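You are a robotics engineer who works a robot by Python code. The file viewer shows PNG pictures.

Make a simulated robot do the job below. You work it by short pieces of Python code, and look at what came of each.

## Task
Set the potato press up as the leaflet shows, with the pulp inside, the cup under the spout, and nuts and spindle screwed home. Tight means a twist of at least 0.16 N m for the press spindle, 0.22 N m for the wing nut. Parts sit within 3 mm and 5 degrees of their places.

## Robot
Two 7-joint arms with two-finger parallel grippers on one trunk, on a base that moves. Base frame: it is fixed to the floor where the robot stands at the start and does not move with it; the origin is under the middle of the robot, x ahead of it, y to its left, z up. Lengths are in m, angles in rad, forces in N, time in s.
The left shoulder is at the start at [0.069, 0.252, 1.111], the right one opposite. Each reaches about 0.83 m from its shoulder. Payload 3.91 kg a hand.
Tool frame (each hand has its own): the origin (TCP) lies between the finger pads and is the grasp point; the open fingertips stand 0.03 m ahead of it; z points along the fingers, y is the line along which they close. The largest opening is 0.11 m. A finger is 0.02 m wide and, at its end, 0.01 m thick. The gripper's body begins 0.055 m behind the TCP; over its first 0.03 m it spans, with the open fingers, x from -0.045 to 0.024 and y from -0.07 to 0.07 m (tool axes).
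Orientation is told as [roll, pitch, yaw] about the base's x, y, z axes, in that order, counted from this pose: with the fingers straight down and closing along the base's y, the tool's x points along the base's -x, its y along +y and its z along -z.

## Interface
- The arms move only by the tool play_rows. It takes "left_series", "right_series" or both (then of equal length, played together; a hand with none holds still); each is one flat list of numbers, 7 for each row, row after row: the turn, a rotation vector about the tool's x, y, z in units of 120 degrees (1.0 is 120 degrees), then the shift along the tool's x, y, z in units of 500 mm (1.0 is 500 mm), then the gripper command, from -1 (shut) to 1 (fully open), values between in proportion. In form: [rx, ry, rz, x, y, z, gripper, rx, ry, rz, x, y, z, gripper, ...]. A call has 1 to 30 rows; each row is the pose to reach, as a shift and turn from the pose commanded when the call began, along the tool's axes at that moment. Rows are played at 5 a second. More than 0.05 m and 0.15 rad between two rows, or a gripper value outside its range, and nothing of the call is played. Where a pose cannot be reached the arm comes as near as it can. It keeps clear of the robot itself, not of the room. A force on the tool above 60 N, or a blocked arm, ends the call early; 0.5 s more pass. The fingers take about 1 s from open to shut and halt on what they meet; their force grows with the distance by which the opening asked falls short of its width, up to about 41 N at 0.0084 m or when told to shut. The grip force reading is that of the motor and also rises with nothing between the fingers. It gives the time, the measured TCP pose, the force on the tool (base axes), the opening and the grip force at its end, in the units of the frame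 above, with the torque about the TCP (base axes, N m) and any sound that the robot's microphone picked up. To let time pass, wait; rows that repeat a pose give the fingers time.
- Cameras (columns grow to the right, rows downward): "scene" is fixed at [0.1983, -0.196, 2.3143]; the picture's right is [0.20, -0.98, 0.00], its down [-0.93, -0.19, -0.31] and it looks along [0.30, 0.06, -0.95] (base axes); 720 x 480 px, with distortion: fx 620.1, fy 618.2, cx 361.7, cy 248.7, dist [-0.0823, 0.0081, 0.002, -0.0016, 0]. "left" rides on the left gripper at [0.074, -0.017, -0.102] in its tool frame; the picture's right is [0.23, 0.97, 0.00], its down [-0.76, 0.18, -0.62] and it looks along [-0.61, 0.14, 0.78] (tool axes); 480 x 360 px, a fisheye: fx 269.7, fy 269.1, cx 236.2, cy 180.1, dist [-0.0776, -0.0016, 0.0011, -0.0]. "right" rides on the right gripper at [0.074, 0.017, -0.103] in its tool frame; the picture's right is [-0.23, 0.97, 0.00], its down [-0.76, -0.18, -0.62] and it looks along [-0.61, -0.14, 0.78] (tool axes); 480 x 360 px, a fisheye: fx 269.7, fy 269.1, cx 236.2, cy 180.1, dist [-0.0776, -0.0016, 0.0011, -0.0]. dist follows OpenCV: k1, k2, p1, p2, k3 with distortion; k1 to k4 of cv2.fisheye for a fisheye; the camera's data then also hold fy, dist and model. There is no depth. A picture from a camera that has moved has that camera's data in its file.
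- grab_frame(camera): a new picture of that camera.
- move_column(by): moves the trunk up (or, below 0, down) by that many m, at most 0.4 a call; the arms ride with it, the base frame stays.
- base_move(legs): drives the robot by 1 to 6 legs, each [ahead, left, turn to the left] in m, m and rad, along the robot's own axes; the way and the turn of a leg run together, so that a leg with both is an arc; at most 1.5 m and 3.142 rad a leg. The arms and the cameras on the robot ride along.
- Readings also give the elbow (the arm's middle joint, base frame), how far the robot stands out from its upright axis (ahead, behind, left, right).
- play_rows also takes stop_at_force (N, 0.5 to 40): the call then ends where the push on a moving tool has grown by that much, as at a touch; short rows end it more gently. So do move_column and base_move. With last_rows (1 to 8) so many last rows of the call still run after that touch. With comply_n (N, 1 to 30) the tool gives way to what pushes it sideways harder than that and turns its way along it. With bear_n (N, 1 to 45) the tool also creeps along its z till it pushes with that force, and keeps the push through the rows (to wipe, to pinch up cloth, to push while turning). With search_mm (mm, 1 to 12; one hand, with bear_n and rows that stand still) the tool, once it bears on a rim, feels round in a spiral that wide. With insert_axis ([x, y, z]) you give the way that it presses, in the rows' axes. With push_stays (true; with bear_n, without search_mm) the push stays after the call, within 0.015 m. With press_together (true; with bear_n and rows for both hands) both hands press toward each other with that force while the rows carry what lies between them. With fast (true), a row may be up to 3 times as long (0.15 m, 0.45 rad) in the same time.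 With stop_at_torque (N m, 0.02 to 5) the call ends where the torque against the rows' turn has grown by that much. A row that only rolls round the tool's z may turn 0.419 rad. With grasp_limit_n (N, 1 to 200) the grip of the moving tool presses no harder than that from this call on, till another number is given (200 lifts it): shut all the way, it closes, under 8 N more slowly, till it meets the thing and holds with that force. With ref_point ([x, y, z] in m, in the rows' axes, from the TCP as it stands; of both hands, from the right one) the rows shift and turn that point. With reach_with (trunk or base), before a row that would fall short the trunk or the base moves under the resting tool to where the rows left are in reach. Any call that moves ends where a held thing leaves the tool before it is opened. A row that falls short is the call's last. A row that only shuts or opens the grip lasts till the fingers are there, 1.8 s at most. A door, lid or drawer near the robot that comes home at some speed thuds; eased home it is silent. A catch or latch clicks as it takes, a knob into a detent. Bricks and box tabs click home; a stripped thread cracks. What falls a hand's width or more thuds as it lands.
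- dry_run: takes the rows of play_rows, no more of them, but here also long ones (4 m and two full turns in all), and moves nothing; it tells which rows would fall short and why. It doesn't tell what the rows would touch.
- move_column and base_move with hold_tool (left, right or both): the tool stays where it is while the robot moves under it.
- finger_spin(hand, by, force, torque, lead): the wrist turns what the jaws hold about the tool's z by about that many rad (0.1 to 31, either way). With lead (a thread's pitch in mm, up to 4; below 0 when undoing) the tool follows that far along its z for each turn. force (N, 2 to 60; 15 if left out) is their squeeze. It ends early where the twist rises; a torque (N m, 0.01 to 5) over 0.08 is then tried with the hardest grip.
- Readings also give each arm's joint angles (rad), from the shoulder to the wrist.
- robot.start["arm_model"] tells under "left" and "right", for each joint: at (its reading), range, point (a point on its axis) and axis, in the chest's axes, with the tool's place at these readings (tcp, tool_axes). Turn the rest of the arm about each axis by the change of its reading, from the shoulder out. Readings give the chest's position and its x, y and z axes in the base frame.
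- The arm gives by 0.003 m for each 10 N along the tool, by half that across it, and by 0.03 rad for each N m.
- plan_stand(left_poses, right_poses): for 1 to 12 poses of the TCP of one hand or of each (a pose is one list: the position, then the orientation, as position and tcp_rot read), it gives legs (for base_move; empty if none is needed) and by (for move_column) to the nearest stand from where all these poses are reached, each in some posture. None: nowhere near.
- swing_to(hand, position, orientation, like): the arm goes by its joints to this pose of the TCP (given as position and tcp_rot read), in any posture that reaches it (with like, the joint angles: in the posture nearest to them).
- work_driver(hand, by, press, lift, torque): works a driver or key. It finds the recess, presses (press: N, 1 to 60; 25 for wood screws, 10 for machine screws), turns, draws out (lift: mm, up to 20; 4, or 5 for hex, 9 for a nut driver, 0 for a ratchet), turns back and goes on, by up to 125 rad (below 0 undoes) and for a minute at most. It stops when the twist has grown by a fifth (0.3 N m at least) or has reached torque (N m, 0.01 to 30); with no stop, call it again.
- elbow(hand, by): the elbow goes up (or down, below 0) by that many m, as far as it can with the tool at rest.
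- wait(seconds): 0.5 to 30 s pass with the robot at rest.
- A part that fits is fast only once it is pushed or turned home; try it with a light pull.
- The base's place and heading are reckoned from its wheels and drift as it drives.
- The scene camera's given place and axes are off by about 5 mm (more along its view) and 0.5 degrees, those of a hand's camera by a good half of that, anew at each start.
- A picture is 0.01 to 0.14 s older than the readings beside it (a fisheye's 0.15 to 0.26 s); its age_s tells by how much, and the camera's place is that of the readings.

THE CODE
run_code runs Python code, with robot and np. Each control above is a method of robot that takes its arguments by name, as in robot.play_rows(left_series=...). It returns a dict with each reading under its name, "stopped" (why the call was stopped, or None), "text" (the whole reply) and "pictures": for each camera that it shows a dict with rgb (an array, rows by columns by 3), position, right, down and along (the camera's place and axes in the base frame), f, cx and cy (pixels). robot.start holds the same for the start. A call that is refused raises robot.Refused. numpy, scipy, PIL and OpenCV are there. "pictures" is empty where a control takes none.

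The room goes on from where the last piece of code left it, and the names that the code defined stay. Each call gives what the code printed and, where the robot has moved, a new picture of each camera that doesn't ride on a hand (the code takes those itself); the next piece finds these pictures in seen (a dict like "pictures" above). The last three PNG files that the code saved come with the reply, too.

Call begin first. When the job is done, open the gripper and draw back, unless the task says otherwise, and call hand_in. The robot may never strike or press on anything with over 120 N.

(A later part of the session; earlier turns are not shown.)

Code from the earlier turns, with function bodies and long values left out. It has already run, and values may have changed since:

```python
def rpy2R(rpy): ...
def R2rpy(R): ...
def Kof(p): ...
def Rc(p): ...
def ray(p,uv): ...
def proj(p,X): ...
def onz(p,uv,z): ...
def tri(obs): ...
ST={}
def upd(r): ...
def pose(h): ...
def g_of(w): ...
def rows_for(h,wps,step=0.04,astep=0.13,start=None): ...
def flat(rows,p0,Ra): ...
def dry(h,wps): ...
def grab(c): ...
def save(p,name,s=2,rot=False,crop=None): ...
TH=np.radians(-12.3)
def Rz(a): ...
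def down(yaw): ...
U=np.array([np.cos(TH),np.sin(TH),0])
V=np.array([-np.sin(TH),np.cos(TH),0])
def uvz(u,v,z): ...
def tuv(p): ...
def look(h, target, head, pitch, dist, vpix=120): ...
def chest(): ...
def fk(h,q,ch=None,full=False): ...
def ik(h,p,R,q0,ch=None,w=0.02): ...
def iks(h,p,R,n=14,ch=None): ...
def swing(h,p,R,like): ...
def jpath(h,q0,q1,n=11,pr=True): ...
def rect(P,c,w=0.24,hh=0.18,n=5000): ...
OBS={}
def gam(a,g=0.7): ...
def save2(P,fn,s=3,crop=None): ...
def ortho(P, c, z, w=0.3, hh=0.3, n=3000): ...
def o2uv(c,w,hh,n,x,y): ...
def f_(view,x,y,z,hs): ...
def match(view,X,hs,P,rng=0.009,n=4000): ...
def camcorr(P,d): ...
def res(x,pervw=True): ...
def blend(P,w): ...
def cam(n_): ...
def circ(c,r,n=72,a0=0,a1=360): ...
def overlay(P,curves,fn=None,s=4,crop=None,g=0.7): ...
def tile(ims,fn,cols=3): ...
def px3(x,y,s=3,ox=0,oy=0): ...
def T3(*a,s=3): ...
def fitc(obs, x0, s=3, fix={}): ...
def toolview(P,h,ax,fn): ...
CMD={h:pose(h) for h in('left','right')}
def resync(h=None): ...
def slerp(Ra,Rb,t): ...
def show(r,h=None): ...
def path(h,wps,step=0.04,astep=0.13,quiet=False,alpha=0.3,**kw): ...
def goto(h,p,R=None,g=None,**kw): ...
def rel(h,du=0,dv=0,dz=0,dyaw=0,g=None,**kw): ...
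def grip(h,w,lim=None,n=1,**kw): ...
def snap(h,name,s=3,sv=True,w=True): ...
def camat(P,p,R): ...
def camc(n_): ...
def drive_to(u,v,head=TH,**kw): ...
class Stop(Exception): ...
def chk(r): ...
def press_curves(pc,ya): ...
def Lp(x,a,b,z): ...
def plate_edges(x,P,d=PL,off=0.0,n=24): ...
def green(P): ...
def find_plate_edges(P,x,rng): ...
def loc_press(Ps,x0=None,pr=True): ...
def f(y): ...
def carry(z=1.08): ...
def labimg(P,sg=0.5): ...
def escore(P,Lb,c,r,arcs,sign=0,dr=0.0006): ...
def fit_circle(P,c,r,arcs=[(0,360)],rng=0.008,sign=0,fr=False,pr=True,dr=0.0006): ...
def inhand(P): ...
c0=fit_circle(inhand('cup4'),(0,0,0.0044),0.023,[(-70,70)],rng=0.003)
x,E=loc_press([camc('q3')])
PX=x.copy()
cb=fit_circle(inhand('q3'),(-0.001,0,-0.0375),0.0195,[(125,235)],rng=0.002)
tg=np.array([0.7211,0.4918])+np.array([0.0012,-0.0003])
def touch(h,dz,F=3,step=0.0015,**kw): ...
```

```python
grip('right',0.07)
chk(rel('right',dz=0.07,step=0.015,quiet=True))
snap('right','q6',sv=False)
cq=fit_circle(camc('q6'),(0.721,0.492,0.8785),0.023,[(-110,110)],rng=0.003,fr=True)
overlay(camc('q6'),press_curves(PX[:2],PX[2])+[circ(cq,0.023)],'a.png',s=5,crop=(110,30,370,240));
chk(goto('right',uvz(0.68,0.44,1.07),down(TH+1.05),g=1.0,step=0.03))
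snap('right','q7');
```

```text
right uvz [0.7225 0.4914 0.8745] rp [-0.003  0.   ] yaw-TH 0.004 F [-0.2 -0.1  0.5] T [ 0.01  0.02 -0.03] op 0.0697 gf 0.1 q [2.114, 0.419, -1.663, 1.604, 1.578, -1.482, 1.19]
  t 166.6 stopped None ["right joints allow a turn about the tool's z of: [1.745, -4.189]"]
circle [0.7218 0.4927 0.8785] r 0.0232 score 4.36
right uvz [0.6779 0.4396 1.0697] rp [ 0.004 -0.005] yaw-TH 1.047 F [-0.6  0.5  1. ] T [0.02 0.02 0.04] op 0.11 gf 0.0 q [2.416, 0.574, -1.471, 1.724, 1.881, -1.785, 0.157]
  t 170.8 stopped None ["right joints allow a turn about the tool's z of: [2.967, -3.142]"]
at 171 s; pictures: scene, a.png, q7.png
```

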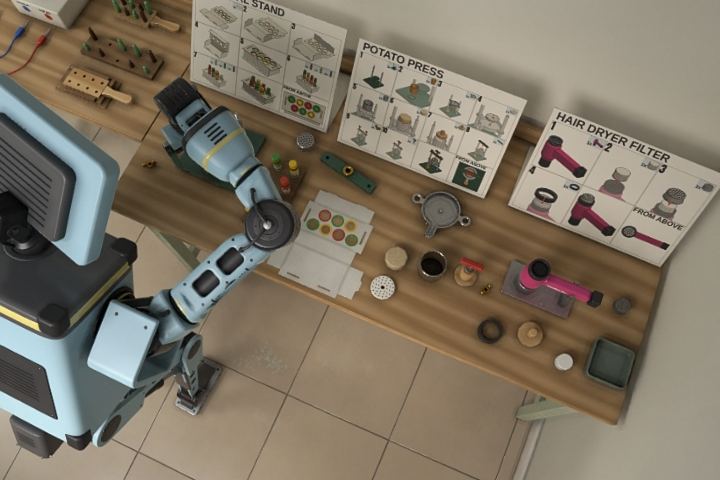

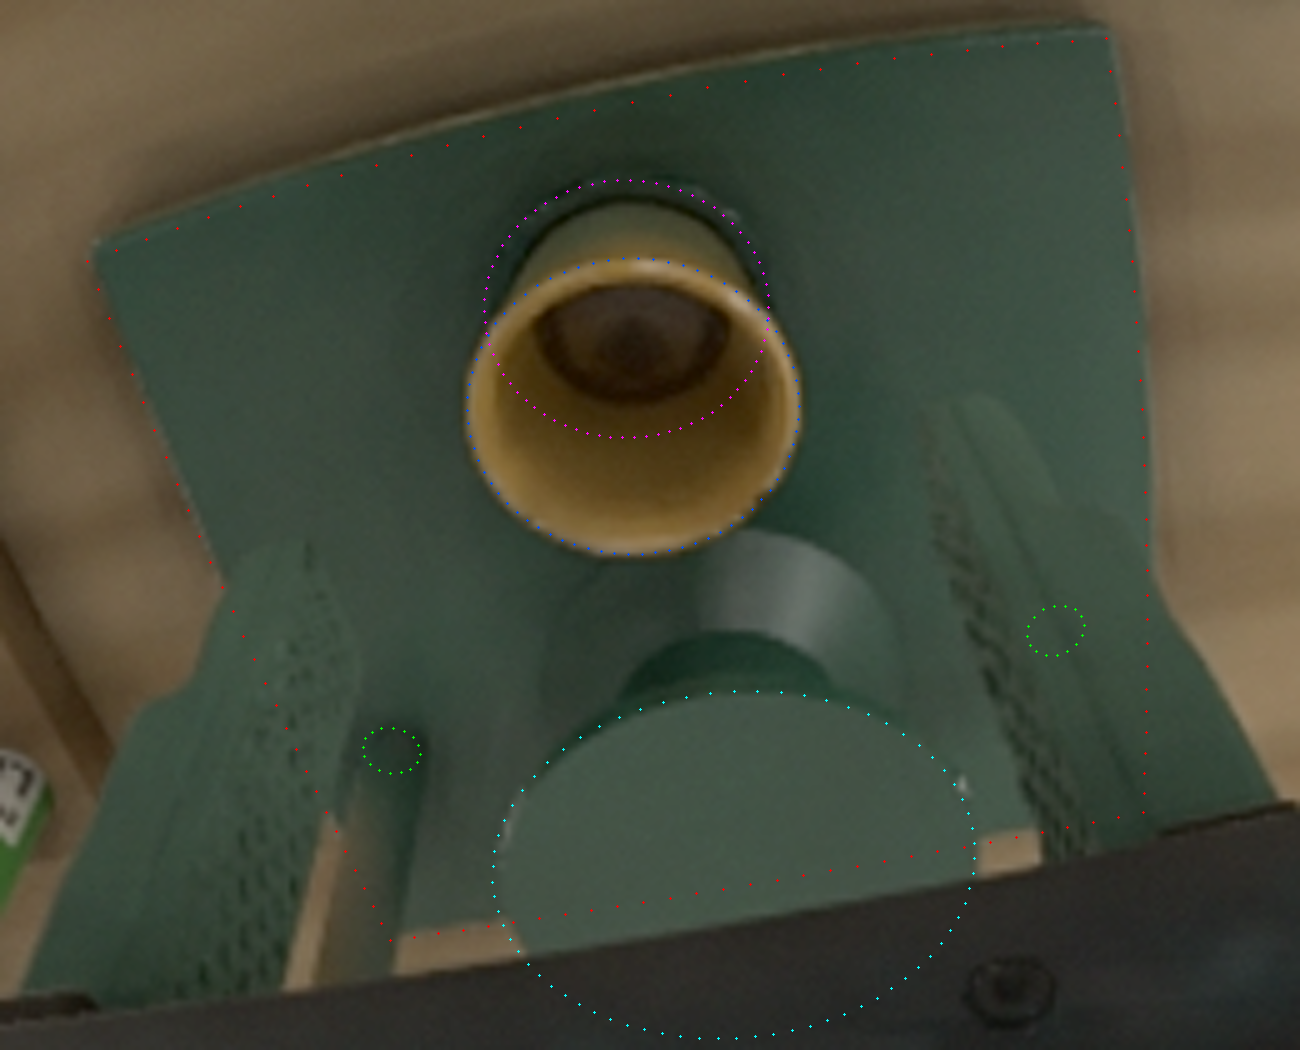

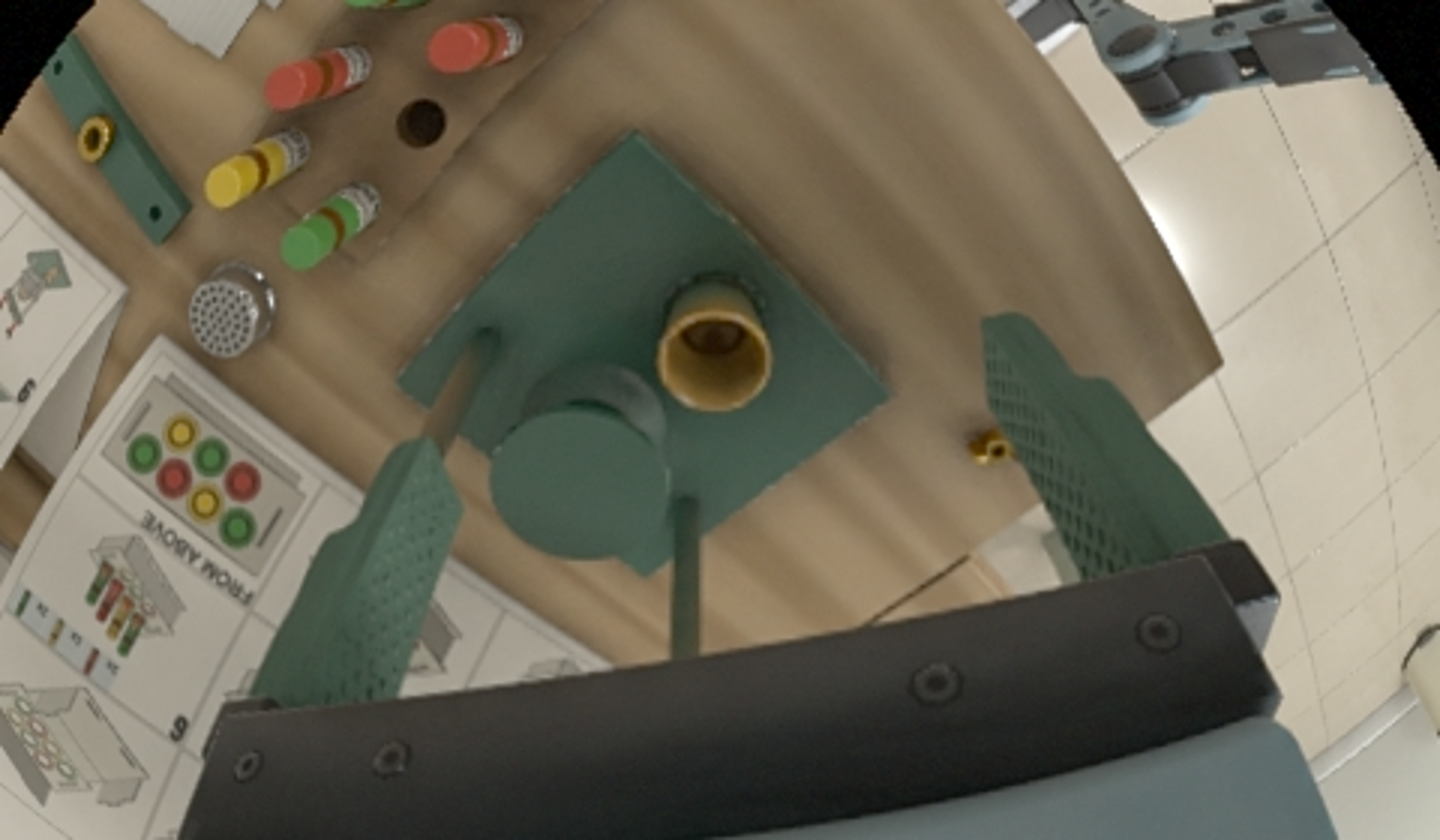

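```python
print('leaflet foot',[tuv(onz(cam('tray4'),px3(*q),0.82)) for q in[(470,500),(700,493),(900,490)]])
chk(goto('right',carry(),down(TH+0.5),quiet=True))
chk(drive_to(0.22,0.09))
YT=0.995
chk(goto('right',uvz(0.84,-0.115,0.95),down(TH+0.045+YT)))
snap('right','tray5')
```

```text
leaflet foot [array([ 0.9431, -0.1806,  0.82  ]), array([ 0.9422, -0.0987,  0.82  ]), array([ 0.9417, -0.0289,  0.82  ])]
left uvz [0.5579 0.4118 1.1199] rp [-0.003 -0.004] yaw-TH 0.298 F [-0.3  0.3 -0.3] T [ 0.02 -0.01 -0.05] op 0.1099 gf 0.1 q [2.677, 1.257, -1.456, 2.143, -1.023, 2.005, -1.829]
right uvz [ 0.6192 -0.1217  1.0775] rp [ 0.    -0.004] yaw-TH 0.497 F [ 0.1 -1.3 -0.2] T [0.01 0.01 0.  ] op 0.11 gf 0.0 q [2.51, 0.82, -1.47, 2.072, 2.012, -1.773, 0.822]
  t 177.4 stopped None []
base [0.2186 0.0706 0.    ] 0.0006754979953025597 [0.449, 0.305, 0.628, 0.542] [0.2798, 0.0089, 1.101]
right uvz [ 0.8402 -0.1128  0.95  ] rp [0.006 0.   ] yaw-TH 1.044 F [ 0.5  0.3 -0.2] T [-0.01 -0.01  0.  ] op 0.11 gf 0.1 q [2.217, 0.475, -1.6, 1.236, 1.663, -1.625, -0.276]
  t 179.3 stopped None ["right joints allow a turn about the tool's z of: [3.316, -2.618]"]
at 180 s; pictures: scene, tray5.png
```

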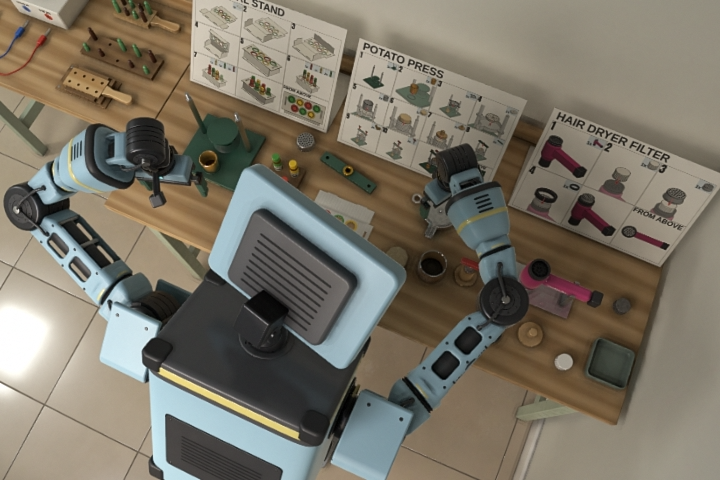

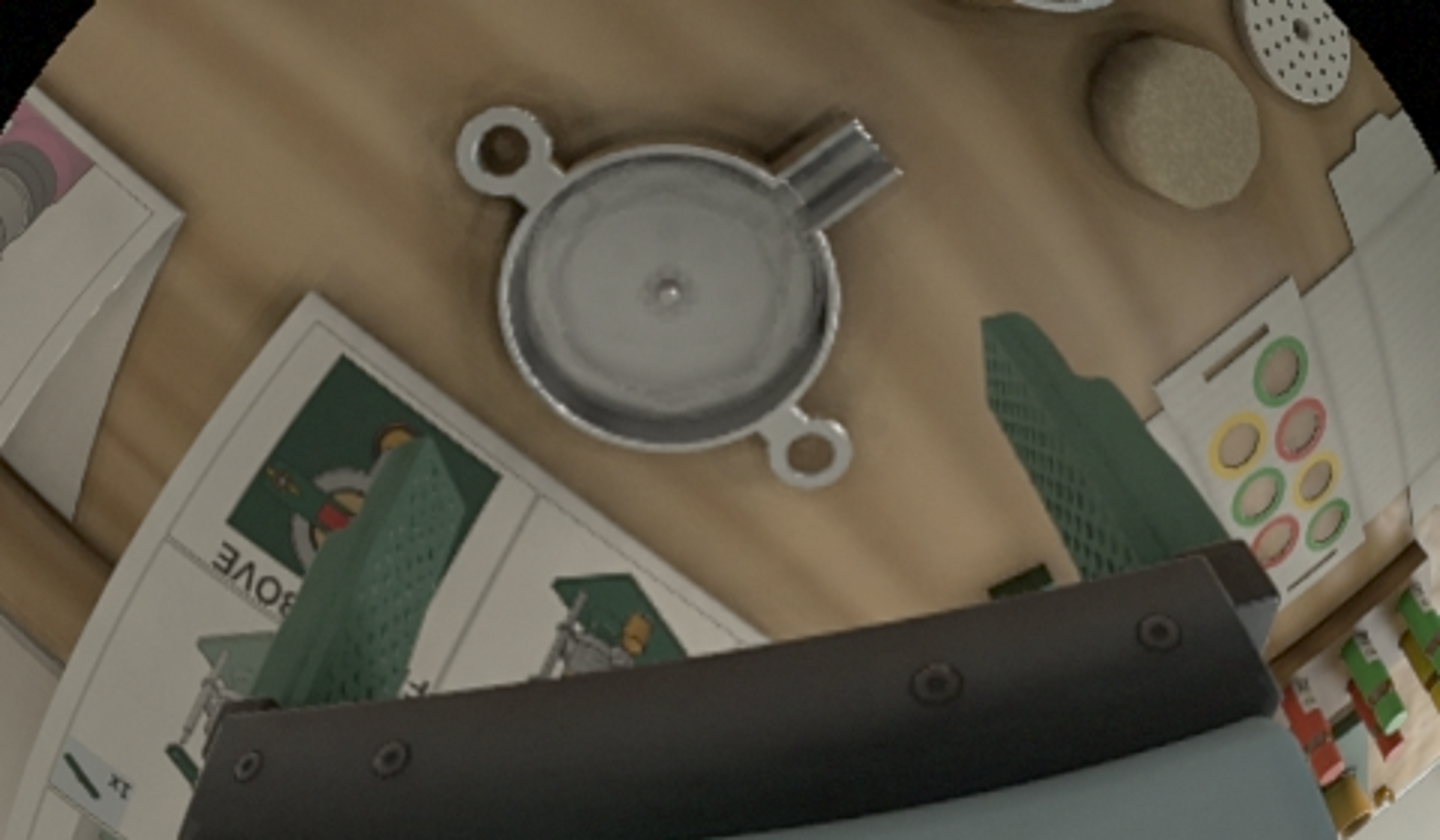

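```python
Pc=camc('tray5')
def Z3(P,x,y,z,s=3,ox=0,oy=0): return tuv(onz(P,px3(x,y,s,ox,oy),z))
a=Z3(Pc,505,152,0.8355);b=Z3(Pc,810,452,0.8355);print(a,b,np.linalg.norm(a-b))
a=fit_circle(Pc,a,0.0125,[(120,420)],rng=0.001,fr=True,sign=1);b=fit_circle(Pc,b,0.0125,[(-60,240)],rng=0.001,fr=True,sign=1)
ai=fit_circle(Pc,a,0.0068,rng=0.001,fr=True,sign=-1);bi=fit_circle(Pc,b,0.0075,rng=0.001,fr=True,sign=-1)
m=(a+b)/2;ty=-np.arctan2(b[0]-a[0],b[1]-a[1]);print(m,ty,np.linalg.norm(a-b))
rim=fit_circle(Pc,(m[0],m[1],0.837),0.0495,[(-70,70),(110,160),(200,250)],rng=0.001,fr=True)
overlay(Pc,[circ(rim,0.0495),circ(a,0.0125,30),circ(b,0.0125,30),circ(ai,0.0068,20),circ(bi,0.0075,20)],'a.png',s=7)
chk(goto('right',uvz(m[0],m[1],0.885),down(TH+ty+YT),step=0.015,alpha=0))
snap('right','tray6');
```

```text
[ 0.852  -0.181   0.8355] [ 0.8581 -0.0464  0.8355] 0.13469917802788114
circle [ 0.8524 -0.1818  0.8355] r 0.0137 score 3.75
circle [ 0.8581 -0.0462  0.8355] r 0.0136 score 2.81
circle [ 0.852  -0.1819  0.8355] r 0.0076 score 4.48
circle [ 0.8586 -0.0458  0.8355] r 0.0079 score 3.39
[ 0.8552 -0.114   0.8355] -0.042302561662355576 0.13567714447655704
circle [ 0.8548 -0.1142  0.837 ] r 0.0499 score 3.70
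right uvz [ 0.8549 -0.1154  0.8855] rp [-0.001  0.004] yaw-TH 0.956 F [-0.7 -0.6 -0.2] T [0.   0.03 0.04] op 0.11 gf 0.1 q [2.112, 0.436, -1.639, 1.152, 1.604, -1.52, -0.236]
  t 181.2 stopped None ["right joints allow a turn about the tool's z of: [3.142, -2.618]"]
at 182 s; pictures: scene, a.png, tray6.png
```

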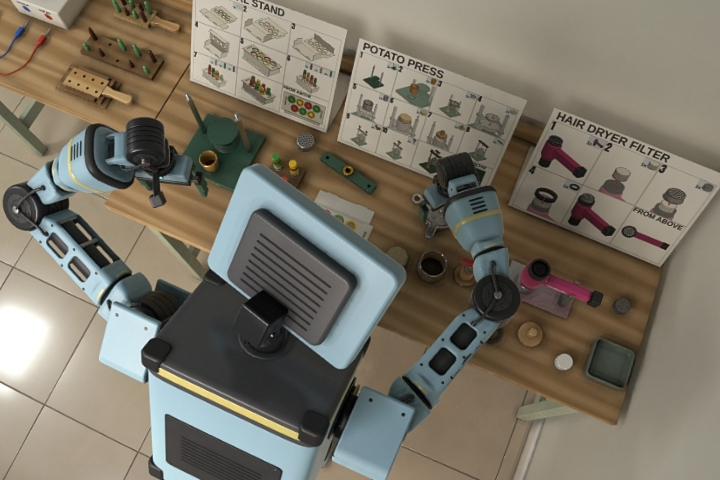

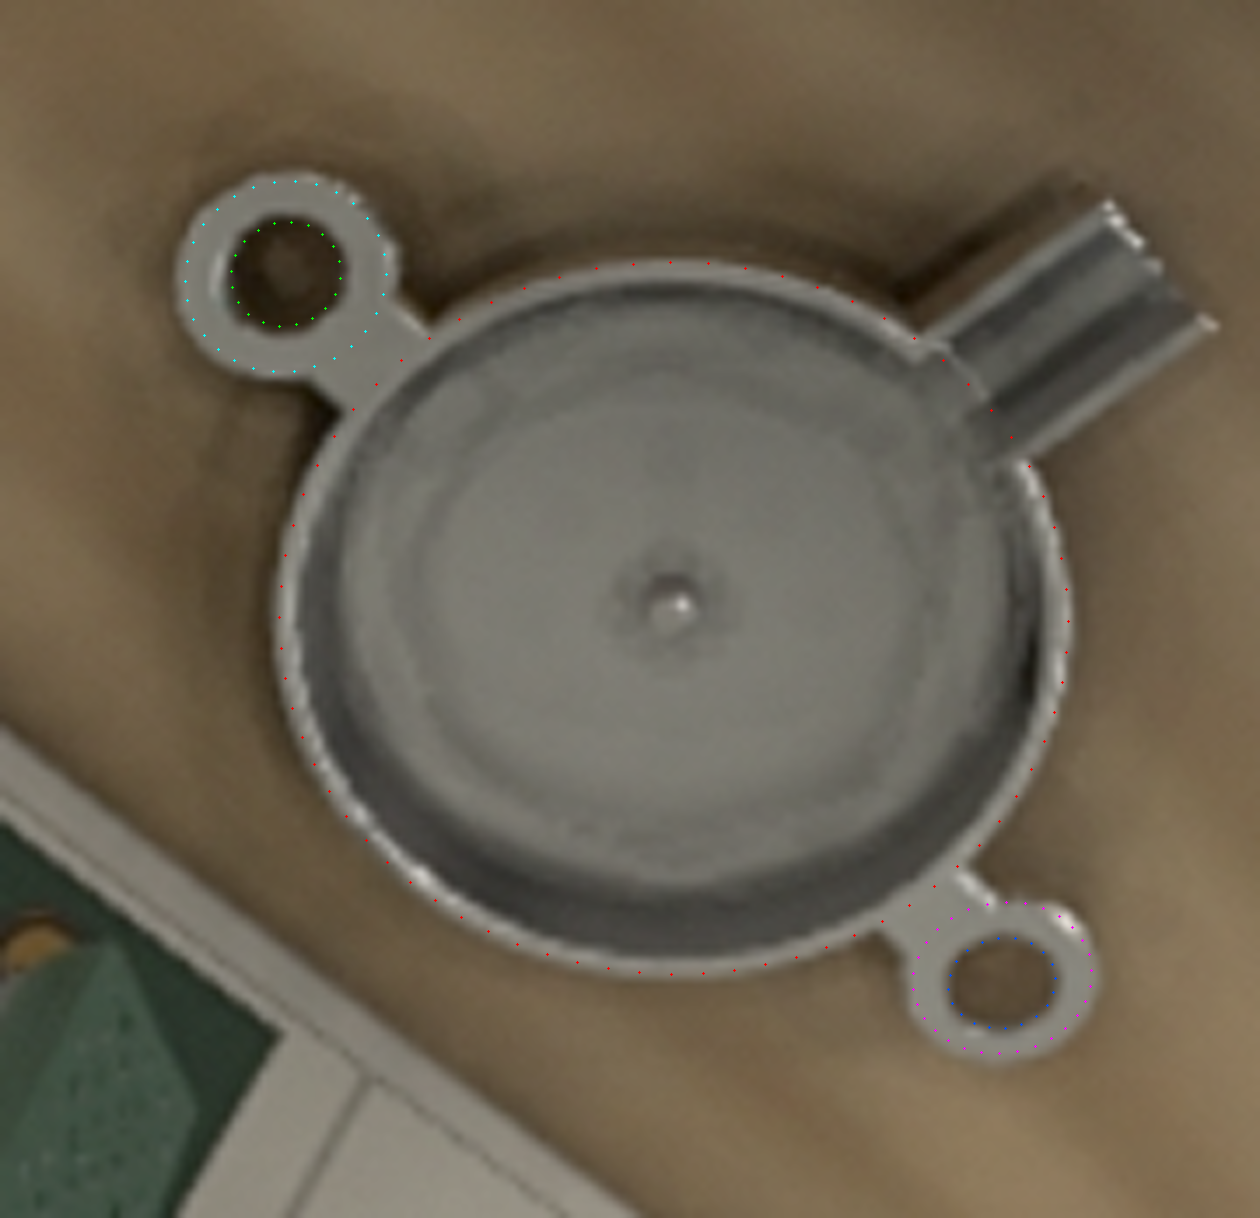

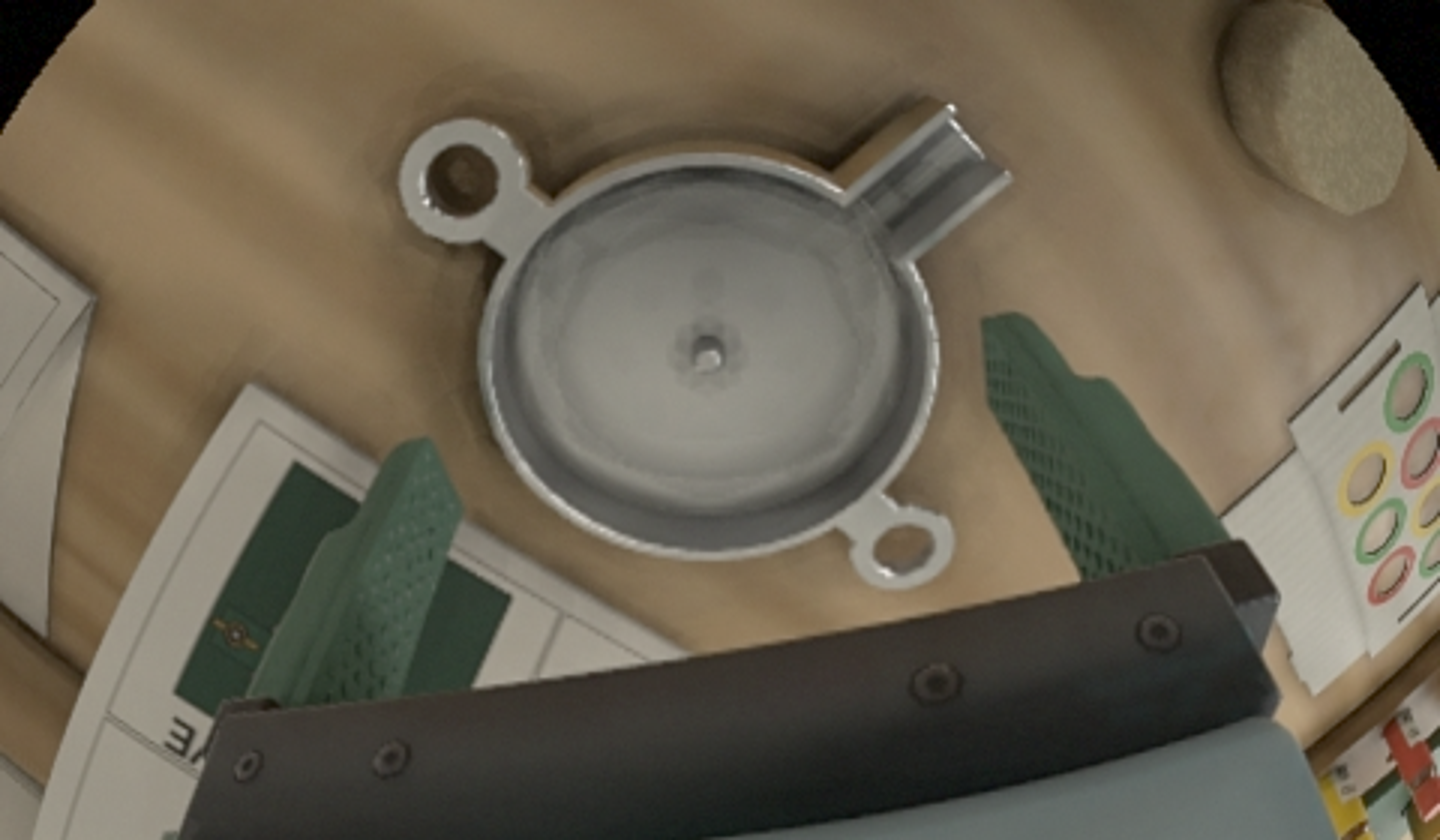

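```python
Pc=camc('tray6')
a=fit_circle(Pc,a,0.0137,[(120,420)],rng=0.002,fr=True,sign=1);b=fit_circle(Pc,b,0.0137,[(-60,240)],rng=0.002,fr=True,sign=1)
rim=fit_circle(Pc,(m[0],m[1],0.837),0.0499,[(-70,70),(110,160),(200,250)],rng=0.001,fr=True)
m=(a+b)/2;ty=-np.arctan2(b[0]-a[0],b[1]-a[1]);print(m,ty,np.linalg.norm(a-b))
chk(goto('right',uvz(rim[0],rim[1],0.875),down(TH+ty+YT),step=0.015,alpha=0,quiet=True))
chk(goto('right',uvz(rim[0],rim[1],0.853),down(TH+ty+YT),step=0.004,alpha=0,stop_at_force=4))
grip('right',0,lim=200,n=2)
snap('right','tray7')
```

```text
circle [ 0.8523 -0.1805  0.8355] r 0.0136 score 4.40
circle [ 0.8589 -0.0442  0.8355] r 0.0135 score 2.97
circle [ 0.8551 -0.113   0.837 ] r 0.05 score 4.00
[ 0.8556 -0.1123  0.8355] -0.04786620982267826 0.1363954203345369
right uvz [ 0.8556 -0.1128  0.8539] rp [0.001 0.004] yaw-TH 0.948 F [-0.6 -0.7  0.4] T [-0.01 -0.    0.01] op 0.11 gf 0.1 q [2.059, 0.428, -1.644, 1.136, 1.573, -1.475, -0.23]
  t 183.7 stopped None ["right joints allow a turn about the tool's z of: [3.142, -2.618]"]
right uvz [ 0.8556 -0.1127  0.854 ] rp [0.001 0.004] yaw-TH 0.948 F [-0.2  0.4  0. ] T [-0.06 -0.11  0.01] op 0.0994 gf 41.1 q [2.059, 0.428, -1.644, 1.136, 1.573, -1.475, -0.23]
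  t 184.7 stopped None ["right joints allow a turn about the tool's z of: [3.142, -2.618]"]
at 185 s; pictures: scene, tray7.png
```

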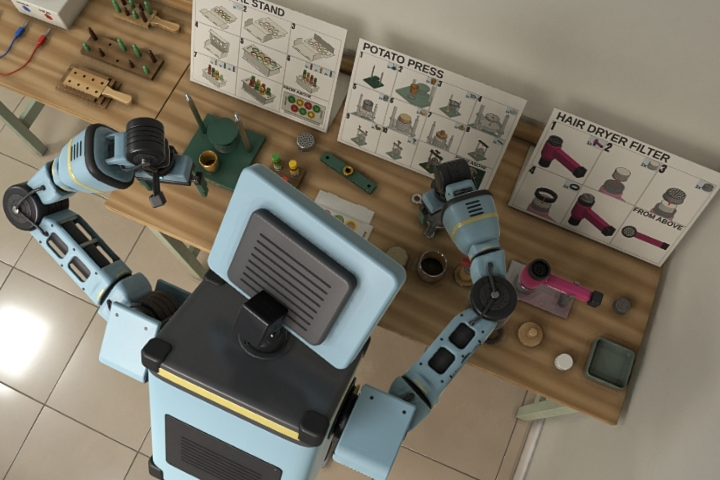

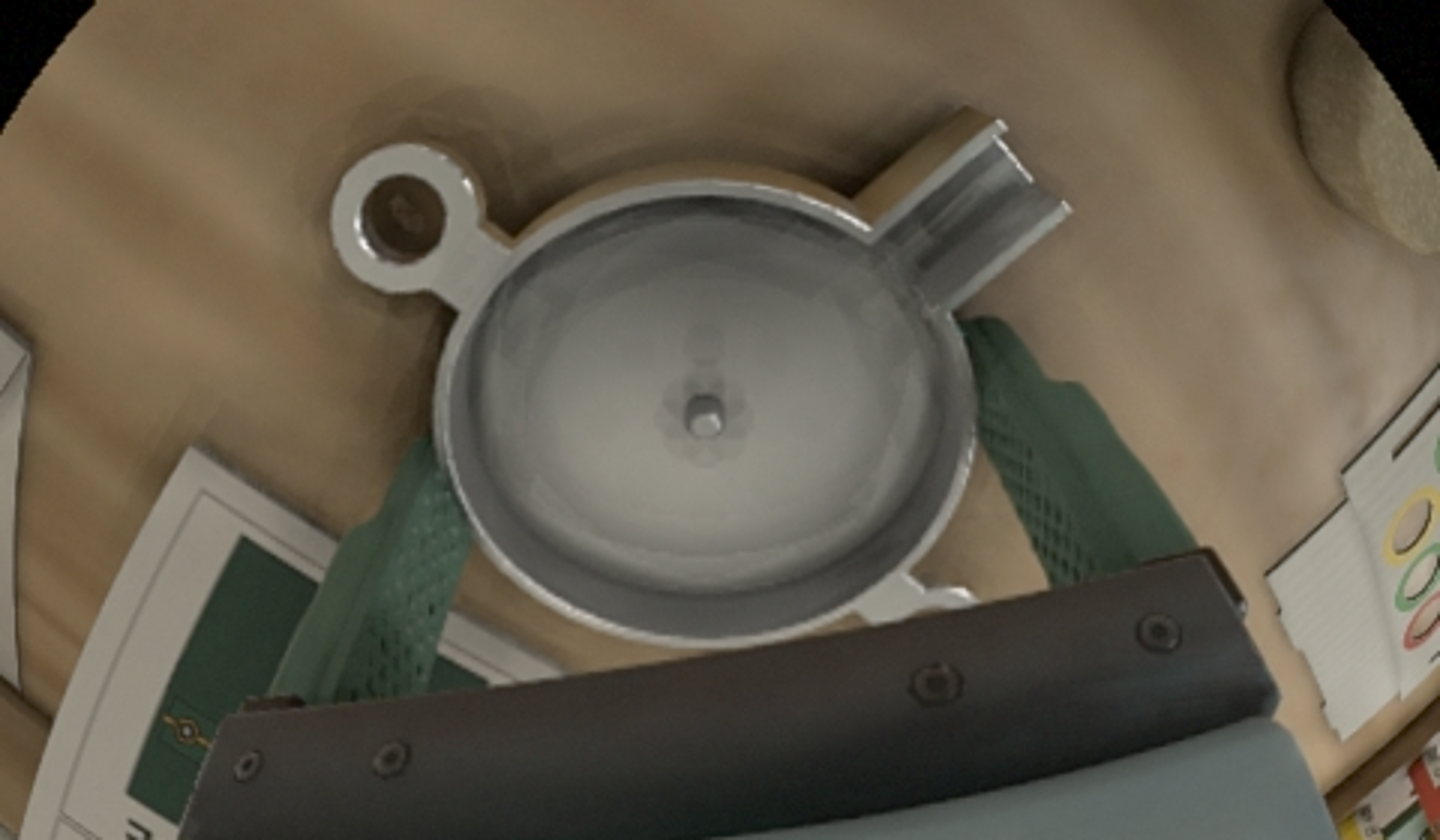

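```python
def tray_in(n_,pr=True):
    P=inhand(n_)
    e=Rz(-YT)@(-0.068*V);e=tuv(e)
    ea=fit_circle(P,(e[0],e[1],-0.018),0.0136,[(60,360)],rng=0.002,sign=1,pr=pr)
    ri=fit_circle(P,(0,0,-0.0165),0.05,[(-20,20),(-60,-30),(150,210),(-130,-100)],rng=0.002,pr=pr)
    return ea,ri,P
ea,ri,P=tray_in('tray7')
chk(rel('right',dz=0.008,step=0.002));snap('right','tray8',sv=False)
ea,ri,P=tray_in('tray8');print(ST['right_contact_force'],ST['right_torque'])
overlay(P,[circ(ea,0.0136),circ(ri,0.05)],'a.png',s=5,crop=(90,20,380,240));
```

```text
circle [-0.0572 -0.0368 -0.018 ] r 0.0136 score 4.62
circle [-0.0007  0.0006 -0.0165] r 0.05 score 3.89
right uvz [ 0.8557 -0.1139  0.8612] rp [0.001 0.004] yaw-TH 0.948 F [-0.2 -0.5 -3.5] T [-0.   -0.04 -0.01] op 0.0994 gf 41.2 q [2.068, 0.431, -1.637, 1.141, 1.576, -1.489, -0.229]
  t 186.5 stopped None ["right joints allow a turn about the tool's z of: [3.142, -2.618]"]
circle [-0.0572 -0.0368 -0.018 ] r 0.0136 score 4.31
circle [-0.0006  0.0006 -0.0165] r 0.05 score 3.77
[-0.2, 0.0, -3.0] [0.02, -0.02, -0.01]
at 187 s; pictures: scene, a.png
```

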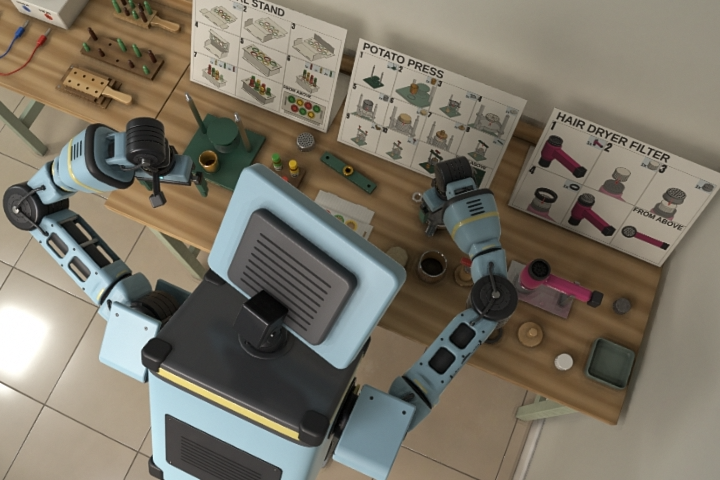

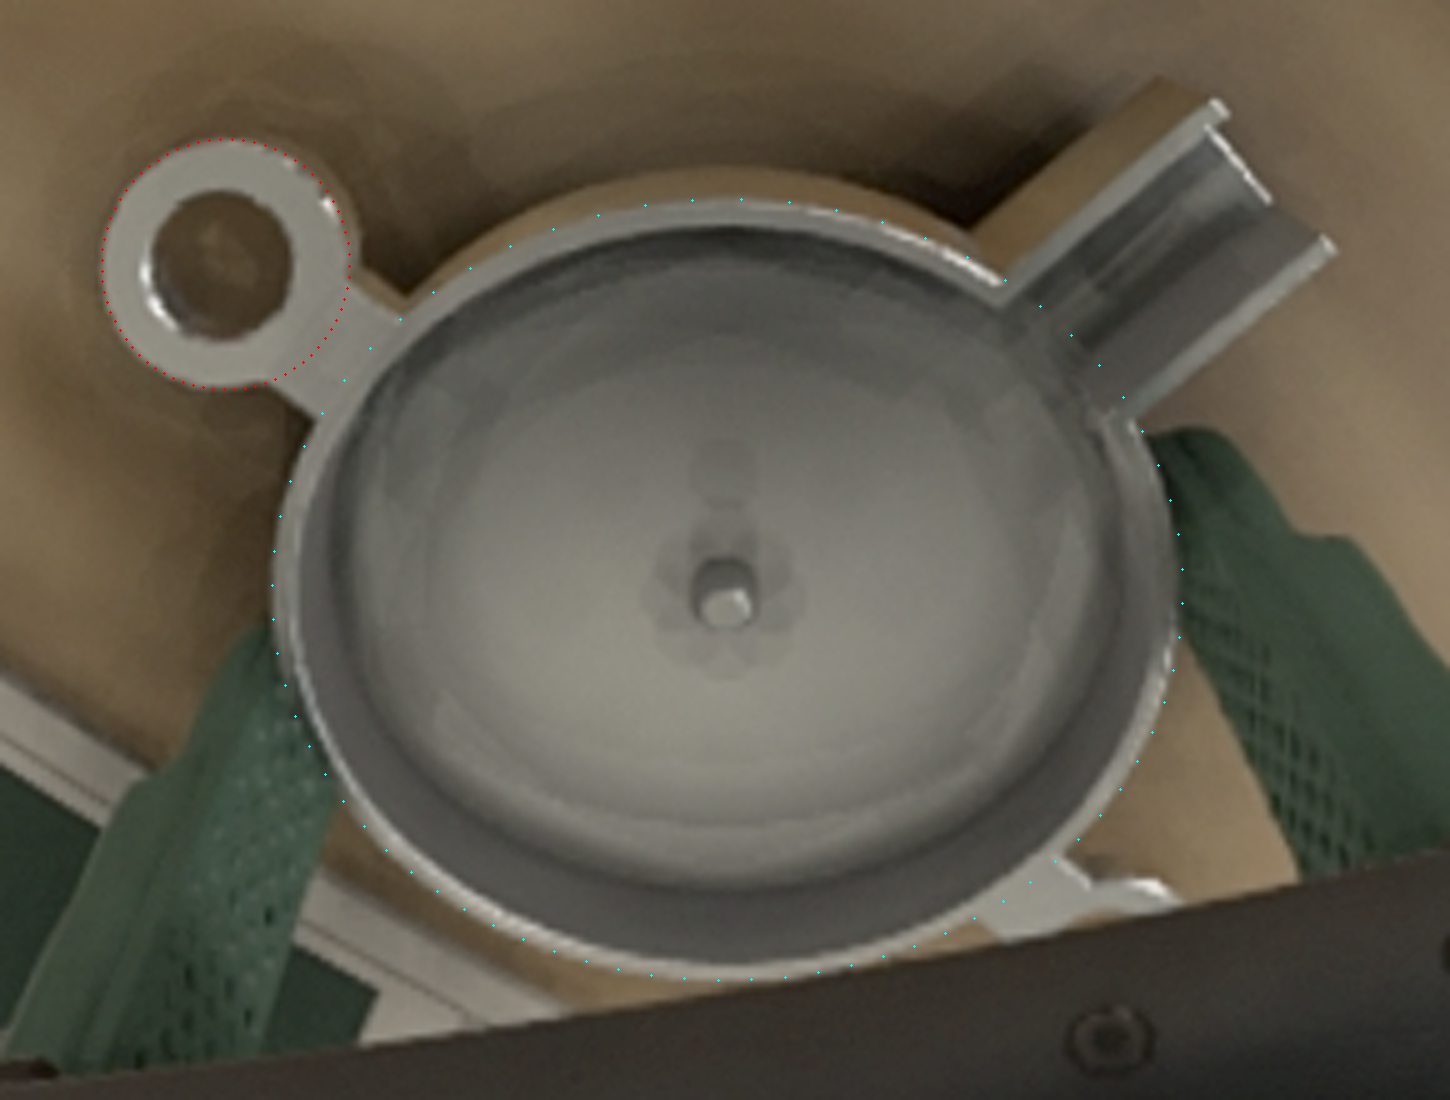

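```python
chk(rel('right',dz=0.04,step=0.008,quiet=True))
chk(rel('right',du=-0.02,dz=0.11,step=0.018,quiet=True))
chk(goto('right',carry(1.02),down(TH+YT-0.008),step=0.02))
chk(drive_to(0.20,0.60))
chk(goto('right',uvz(0.70,0.487,1.10),down(TH+YT-0.008),step=0.02))
snap('right','q8');tray_in('q8')
x,E=loc_press([camc('q8')])
overlay(camc('q8'),press_curves(x[:2],x[2]),'a.png',s=4,crop=(60,20,420,260));
```

```text
right uvz [ 0.618  -0.1172  1.0204] rp [-0.006 -0.003] yaw-TH 0.986 F [-0.2  0.8 -2.7] T [ 0.01 -0.04 -0.01] op 0.0994 gf 41.1 q [2.365, 0.84, -1.471, 2.168, 1.88, -1.712, 0.379]
  t 192.9 stopped None ["right joints allow a turn about the tool's z of: [2.793, -3.316]"]
left uvz [0.5354 0.9544 1.1192] rp [-0.003 -0.001] yaw-TH 0.306 F [ 0.   0.  -0.3] T [-0.    0.01  0.  ] op 0.1099 gf 0.0 q [2.683, 1.258, -1.461, 2.145, -1.023, 2.002, -1.831]
right uvz [0.5993 0.426  1.02  ] rp [-0.005 -0.003] yaw-TH 0.995 F [-0.4  0.1 -2.8] T [-0.01 -0.02 -0.02] op 0.0994 gf 41.5 q [2.365, 0.838, -1.471, 2.164, 1.88, -1.714, 0.377]
  t 198.2 stopped None []
base [0.1945 0.6109 0.    ] 0.014675497995302544 [0.461, 0.305, 0.628, 0.546] [0.3738, 0.5422, 1.1003]
right uvz [0.7002 0.4872 1.0987] rp [-0.005  0.002] yaw-TH 0.987 F [ 0.6 -0.5 -2.3] T [-0.03 -0.05 -0.04] op 0.0994 gf 40.6 q [2.489, 0.51, -1.511, 1.604, 1.922, -1.803, 0.173]
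  t 200.2 stopped None ["right joints allow a turn about the tool's z of: [2.967, -3.142]"]
circle [-0.0573 -0.0368 -0.018 ] r 0.0136 score 3.76
circle [ 0.0021  0.0002 -0.0165] r 0.05 score 3.36
press [ 0.8058  0.491  -0.0021] n per side [[10, 2, 14, 0]] med res 0.24
at 201 s; pictures: scene, q8.png, a.png
```

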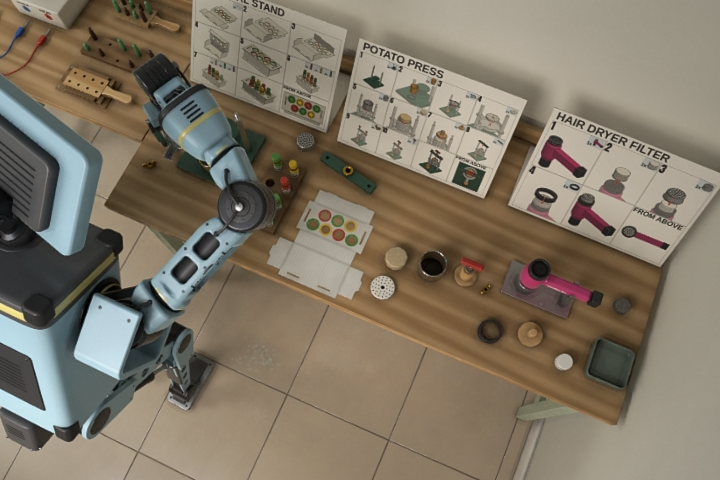

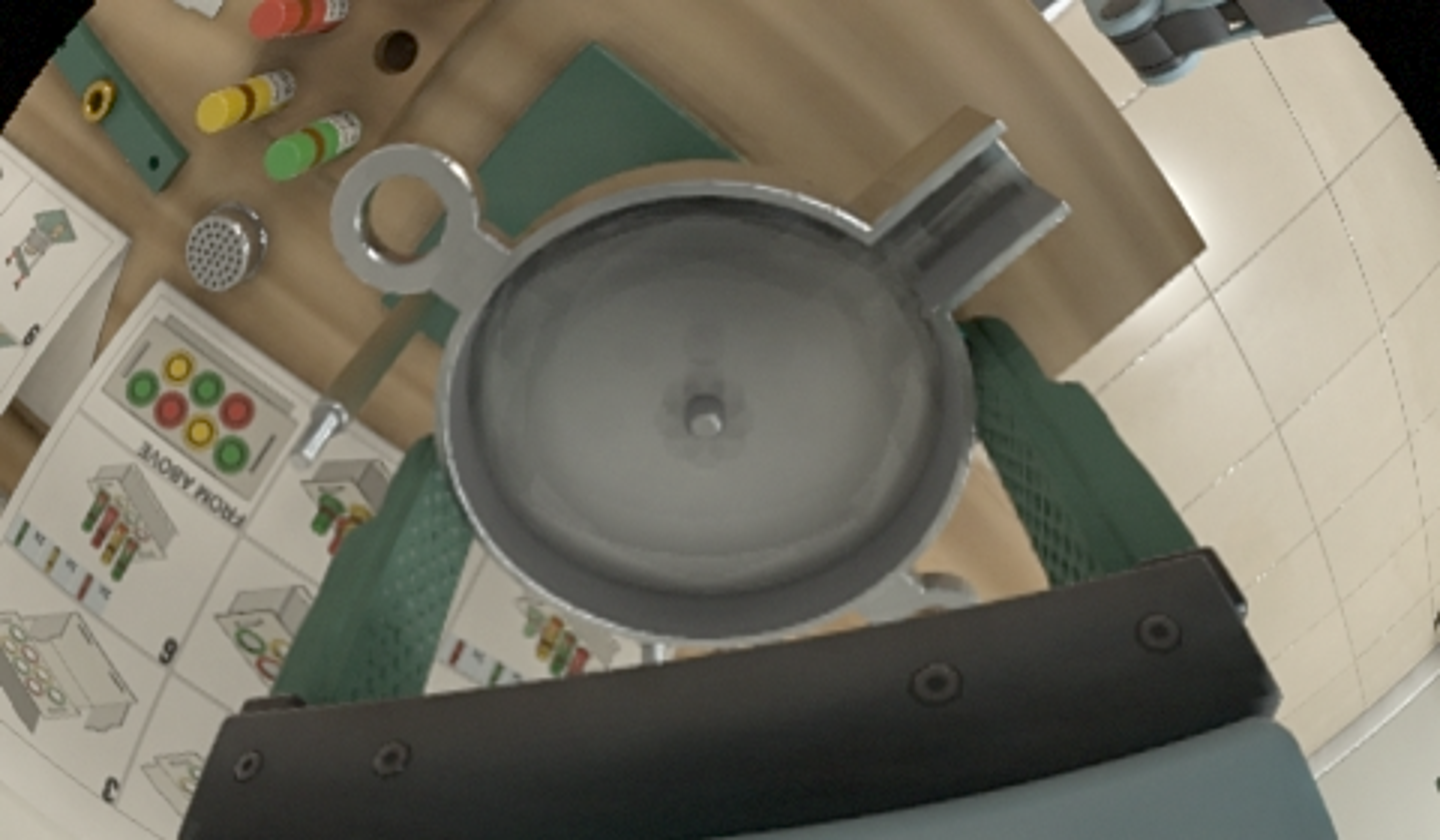

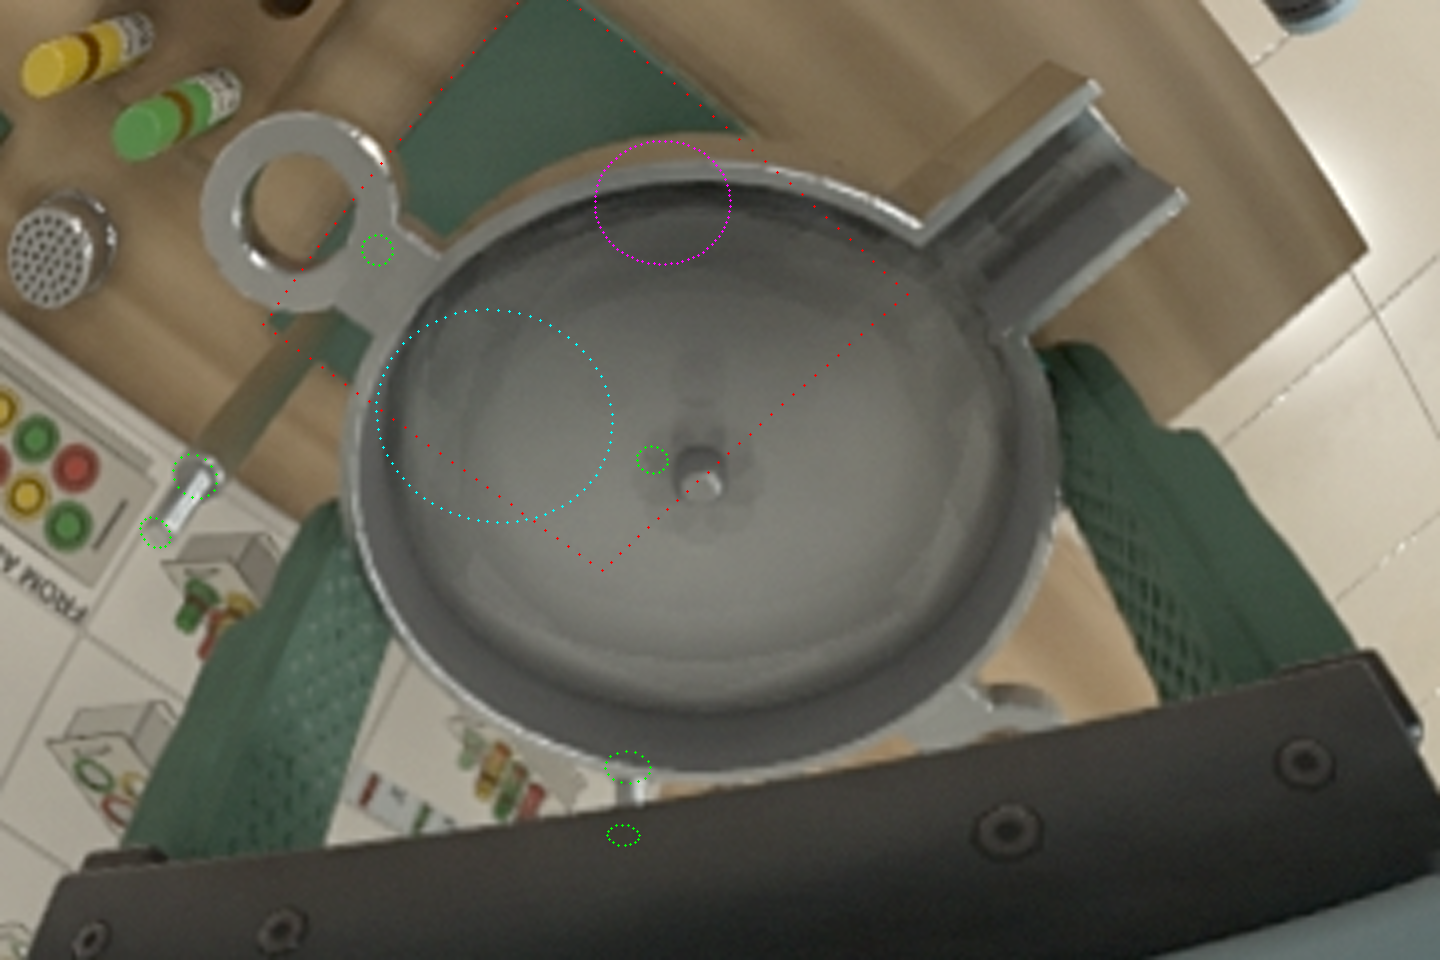

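```python
for hd,pit,dist in[(-0.9,35,0.33),(-1.1,35,0.33),(-1.3,35,0.33)]:
    p,R=look('left',uvz(0.805,0.54,1.01),TH+hd,np.radians(pit),dist,130);print(tuv(p),R2rpy(R))
    dry('left',[(p,R)])
```

```text
[0.7071 0.6623 1.1426] [ 0.1158 -0.4599 -1.3714]
every row is in reach
[0.7333 0.6794 1.1426] [ 0.1158 -0.4599 -1.5714]
left hand would fall short: row 1 (row 1: joint 7 at its end (1 is at the shoulder); short by 0.048 m and 0.227 rad; another posture of the arm reaches the last pose; with reach_with the robot looks for a place from which the rows are in reach)
[0.7625 0.6908 1.1426] [ 0.1158 -0.4599 -1.7714]
left hand would fall short: row 1 (row 1: joint 7 at its end (1 is at the shoulder); short by 0.09 m and 0.489 rad; another posture of the arm reaches the last pose; with reach_with the robot looks for a place from which the rows are in reach)
at 201 s; pictures: scene
```

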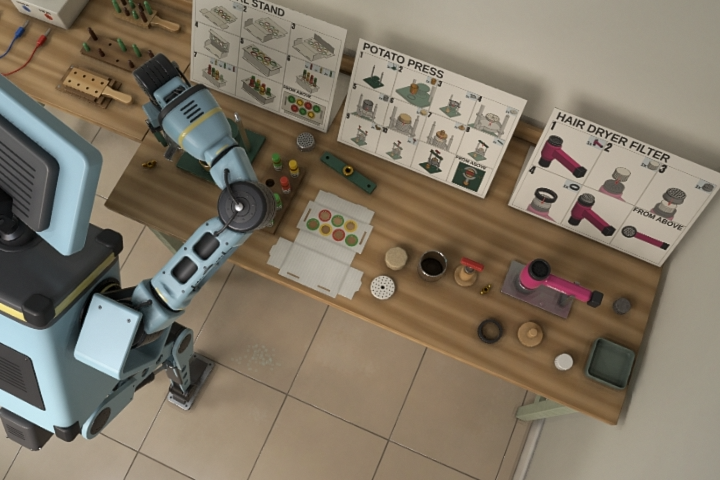

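```python
def swing(h,p,R,like):
    r=upd(robot.swing_to(hand=h,position=[float(x) for x in p],orientation=[float(x) for x in R2rpy(R)],like=[float(x) for x in like])); resync(h); show(r,h); return r
q0=np.array(ST['left_joint angles'])
qa=np.array([2.3,1.1,-1.2,2.0,0.5,0.3,-0.3]);qb=np.array([2.5,1.2,-1.45,2.1,2.0,-1.8,1.2])
print(jpath('left',q0,qa));print(jpath('left',qa,qb))
```

```text
[[0.53 0.95 1.12 0.37 1.17 1.16]
 [0.53 0.91 1.12 0.37 1.17 1.16]
 [0.53 0.87 1.14 0.38 1.17 1.16]
 [0.52 0.83 1.16 0.39 1.16 1.16]
 [0.52 0.8  1.19 0.39 1.16 1.16]
 [0.52 0.78 1.23 0.4  1.16 1.16]
 [0.53 0.76 1.26 0.41 1.16 1.15]
 [0.55 0.76 1.3  0.41 1.16 1.15]
 [0.58 0.76 1.33 0.42 1.15 1.14]
 [0.61 0.76 1.35 0.42 1.15 1.14]
 [0.65 0.77 1.36 0.43 1.15 1.14]]
(np.float64(0.11251542818389379), np.float64(0.0))
[[0.65 0.77 1.36 0.43 1.15 1.14]
 [0.68 0.79 1.36 0.43 1.15 1.14]
 [0.72 0.8  1.34 0.42 1.15 1.14]
 [0.74 0.82 1.32 0.42 1.15 1.14]
 [0.75 0.83 1.28 0.42 1.15 1.14]
 [0.75 0.85 1.23 0.41 1.16 1.14]
 [0.74 0.86 1.19 0.41 1.16 1.15]
 [0.72 0.88 1.15 0.41 1.16 1.15]
 [0.68 0.89 1.11 0.4  1.16 1.15]
 [0.63 0.9  1.09 0.4  1.16 1.15]
 [0.59 0.92 1.08 0.39 1.16 1.15]]
(np.float64(0.1329668625847078), np.float64(0.0))
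at 201 s; pictures: none, as the robot has not moved
```

```python
p,R=fk('left',qa);chk(swing('left',p,R,qa))
p,R=fk('left',qb);chk(swing('left',p,R,qb))
p,R=look('left',uvz(0.805,0.54,1.01),TH-1.1,np.radians(32),0.32,130);print(tuv(p))
r=dry('left',[(uvz(0.62,0.82,1.14),down(TH-1.0)),(p,R)])
if 'every row' in r['text']:
    chk(path('left',[(uvz(0.62,0.82,1.14),down(TH-1.0)),(p,R)],step=0.03))
    snap('left','l1')
```

```text
left uvz [0.6477 0.7757 1.3654] rp [2.061 0.251] yaw-TH -2.754 F [ 0.6  0.5 -0.4] T [-0.01  0.01  0.03] op 0.1099 gf 0.0 q [2.318, 1.105, -1.222, 2.002, 0.52, 0.307, -0.314]
  t 203.7 stopped None []
left uvz [0.5874 0.9232 1.0753] rp [-0.121 -0.011] yaw-TH 0.231 F [ 0.6  0.6 -0.9] T [-0.01  0.03  0.  ] op 0.1099 gf 0.1 q [2.402, 1.203, -1.339, 2.11, 1.981, -1.827, 1.218]
  t 207.4 stopped None []
[0.7341 0.6778 1.1289]
every row is in reach
left uvz [0.7333 0.6771 1.1274] rp [ 0.128 -0.505] yaw-TH -1.365 F [-0.1 -0.2  0. ] T [ 0.   -0.01  0.  ] op 0.1099 gf 0.1 q [2.36, 0.536, -1.321, 1.635, 1.806, -1.408, -0.175]
  t 211.2 stopped None ["left joints allow a turn about the tool's z of: [2.793, -3.491]"]
at 212 s; pictures: scene, l1.png
```

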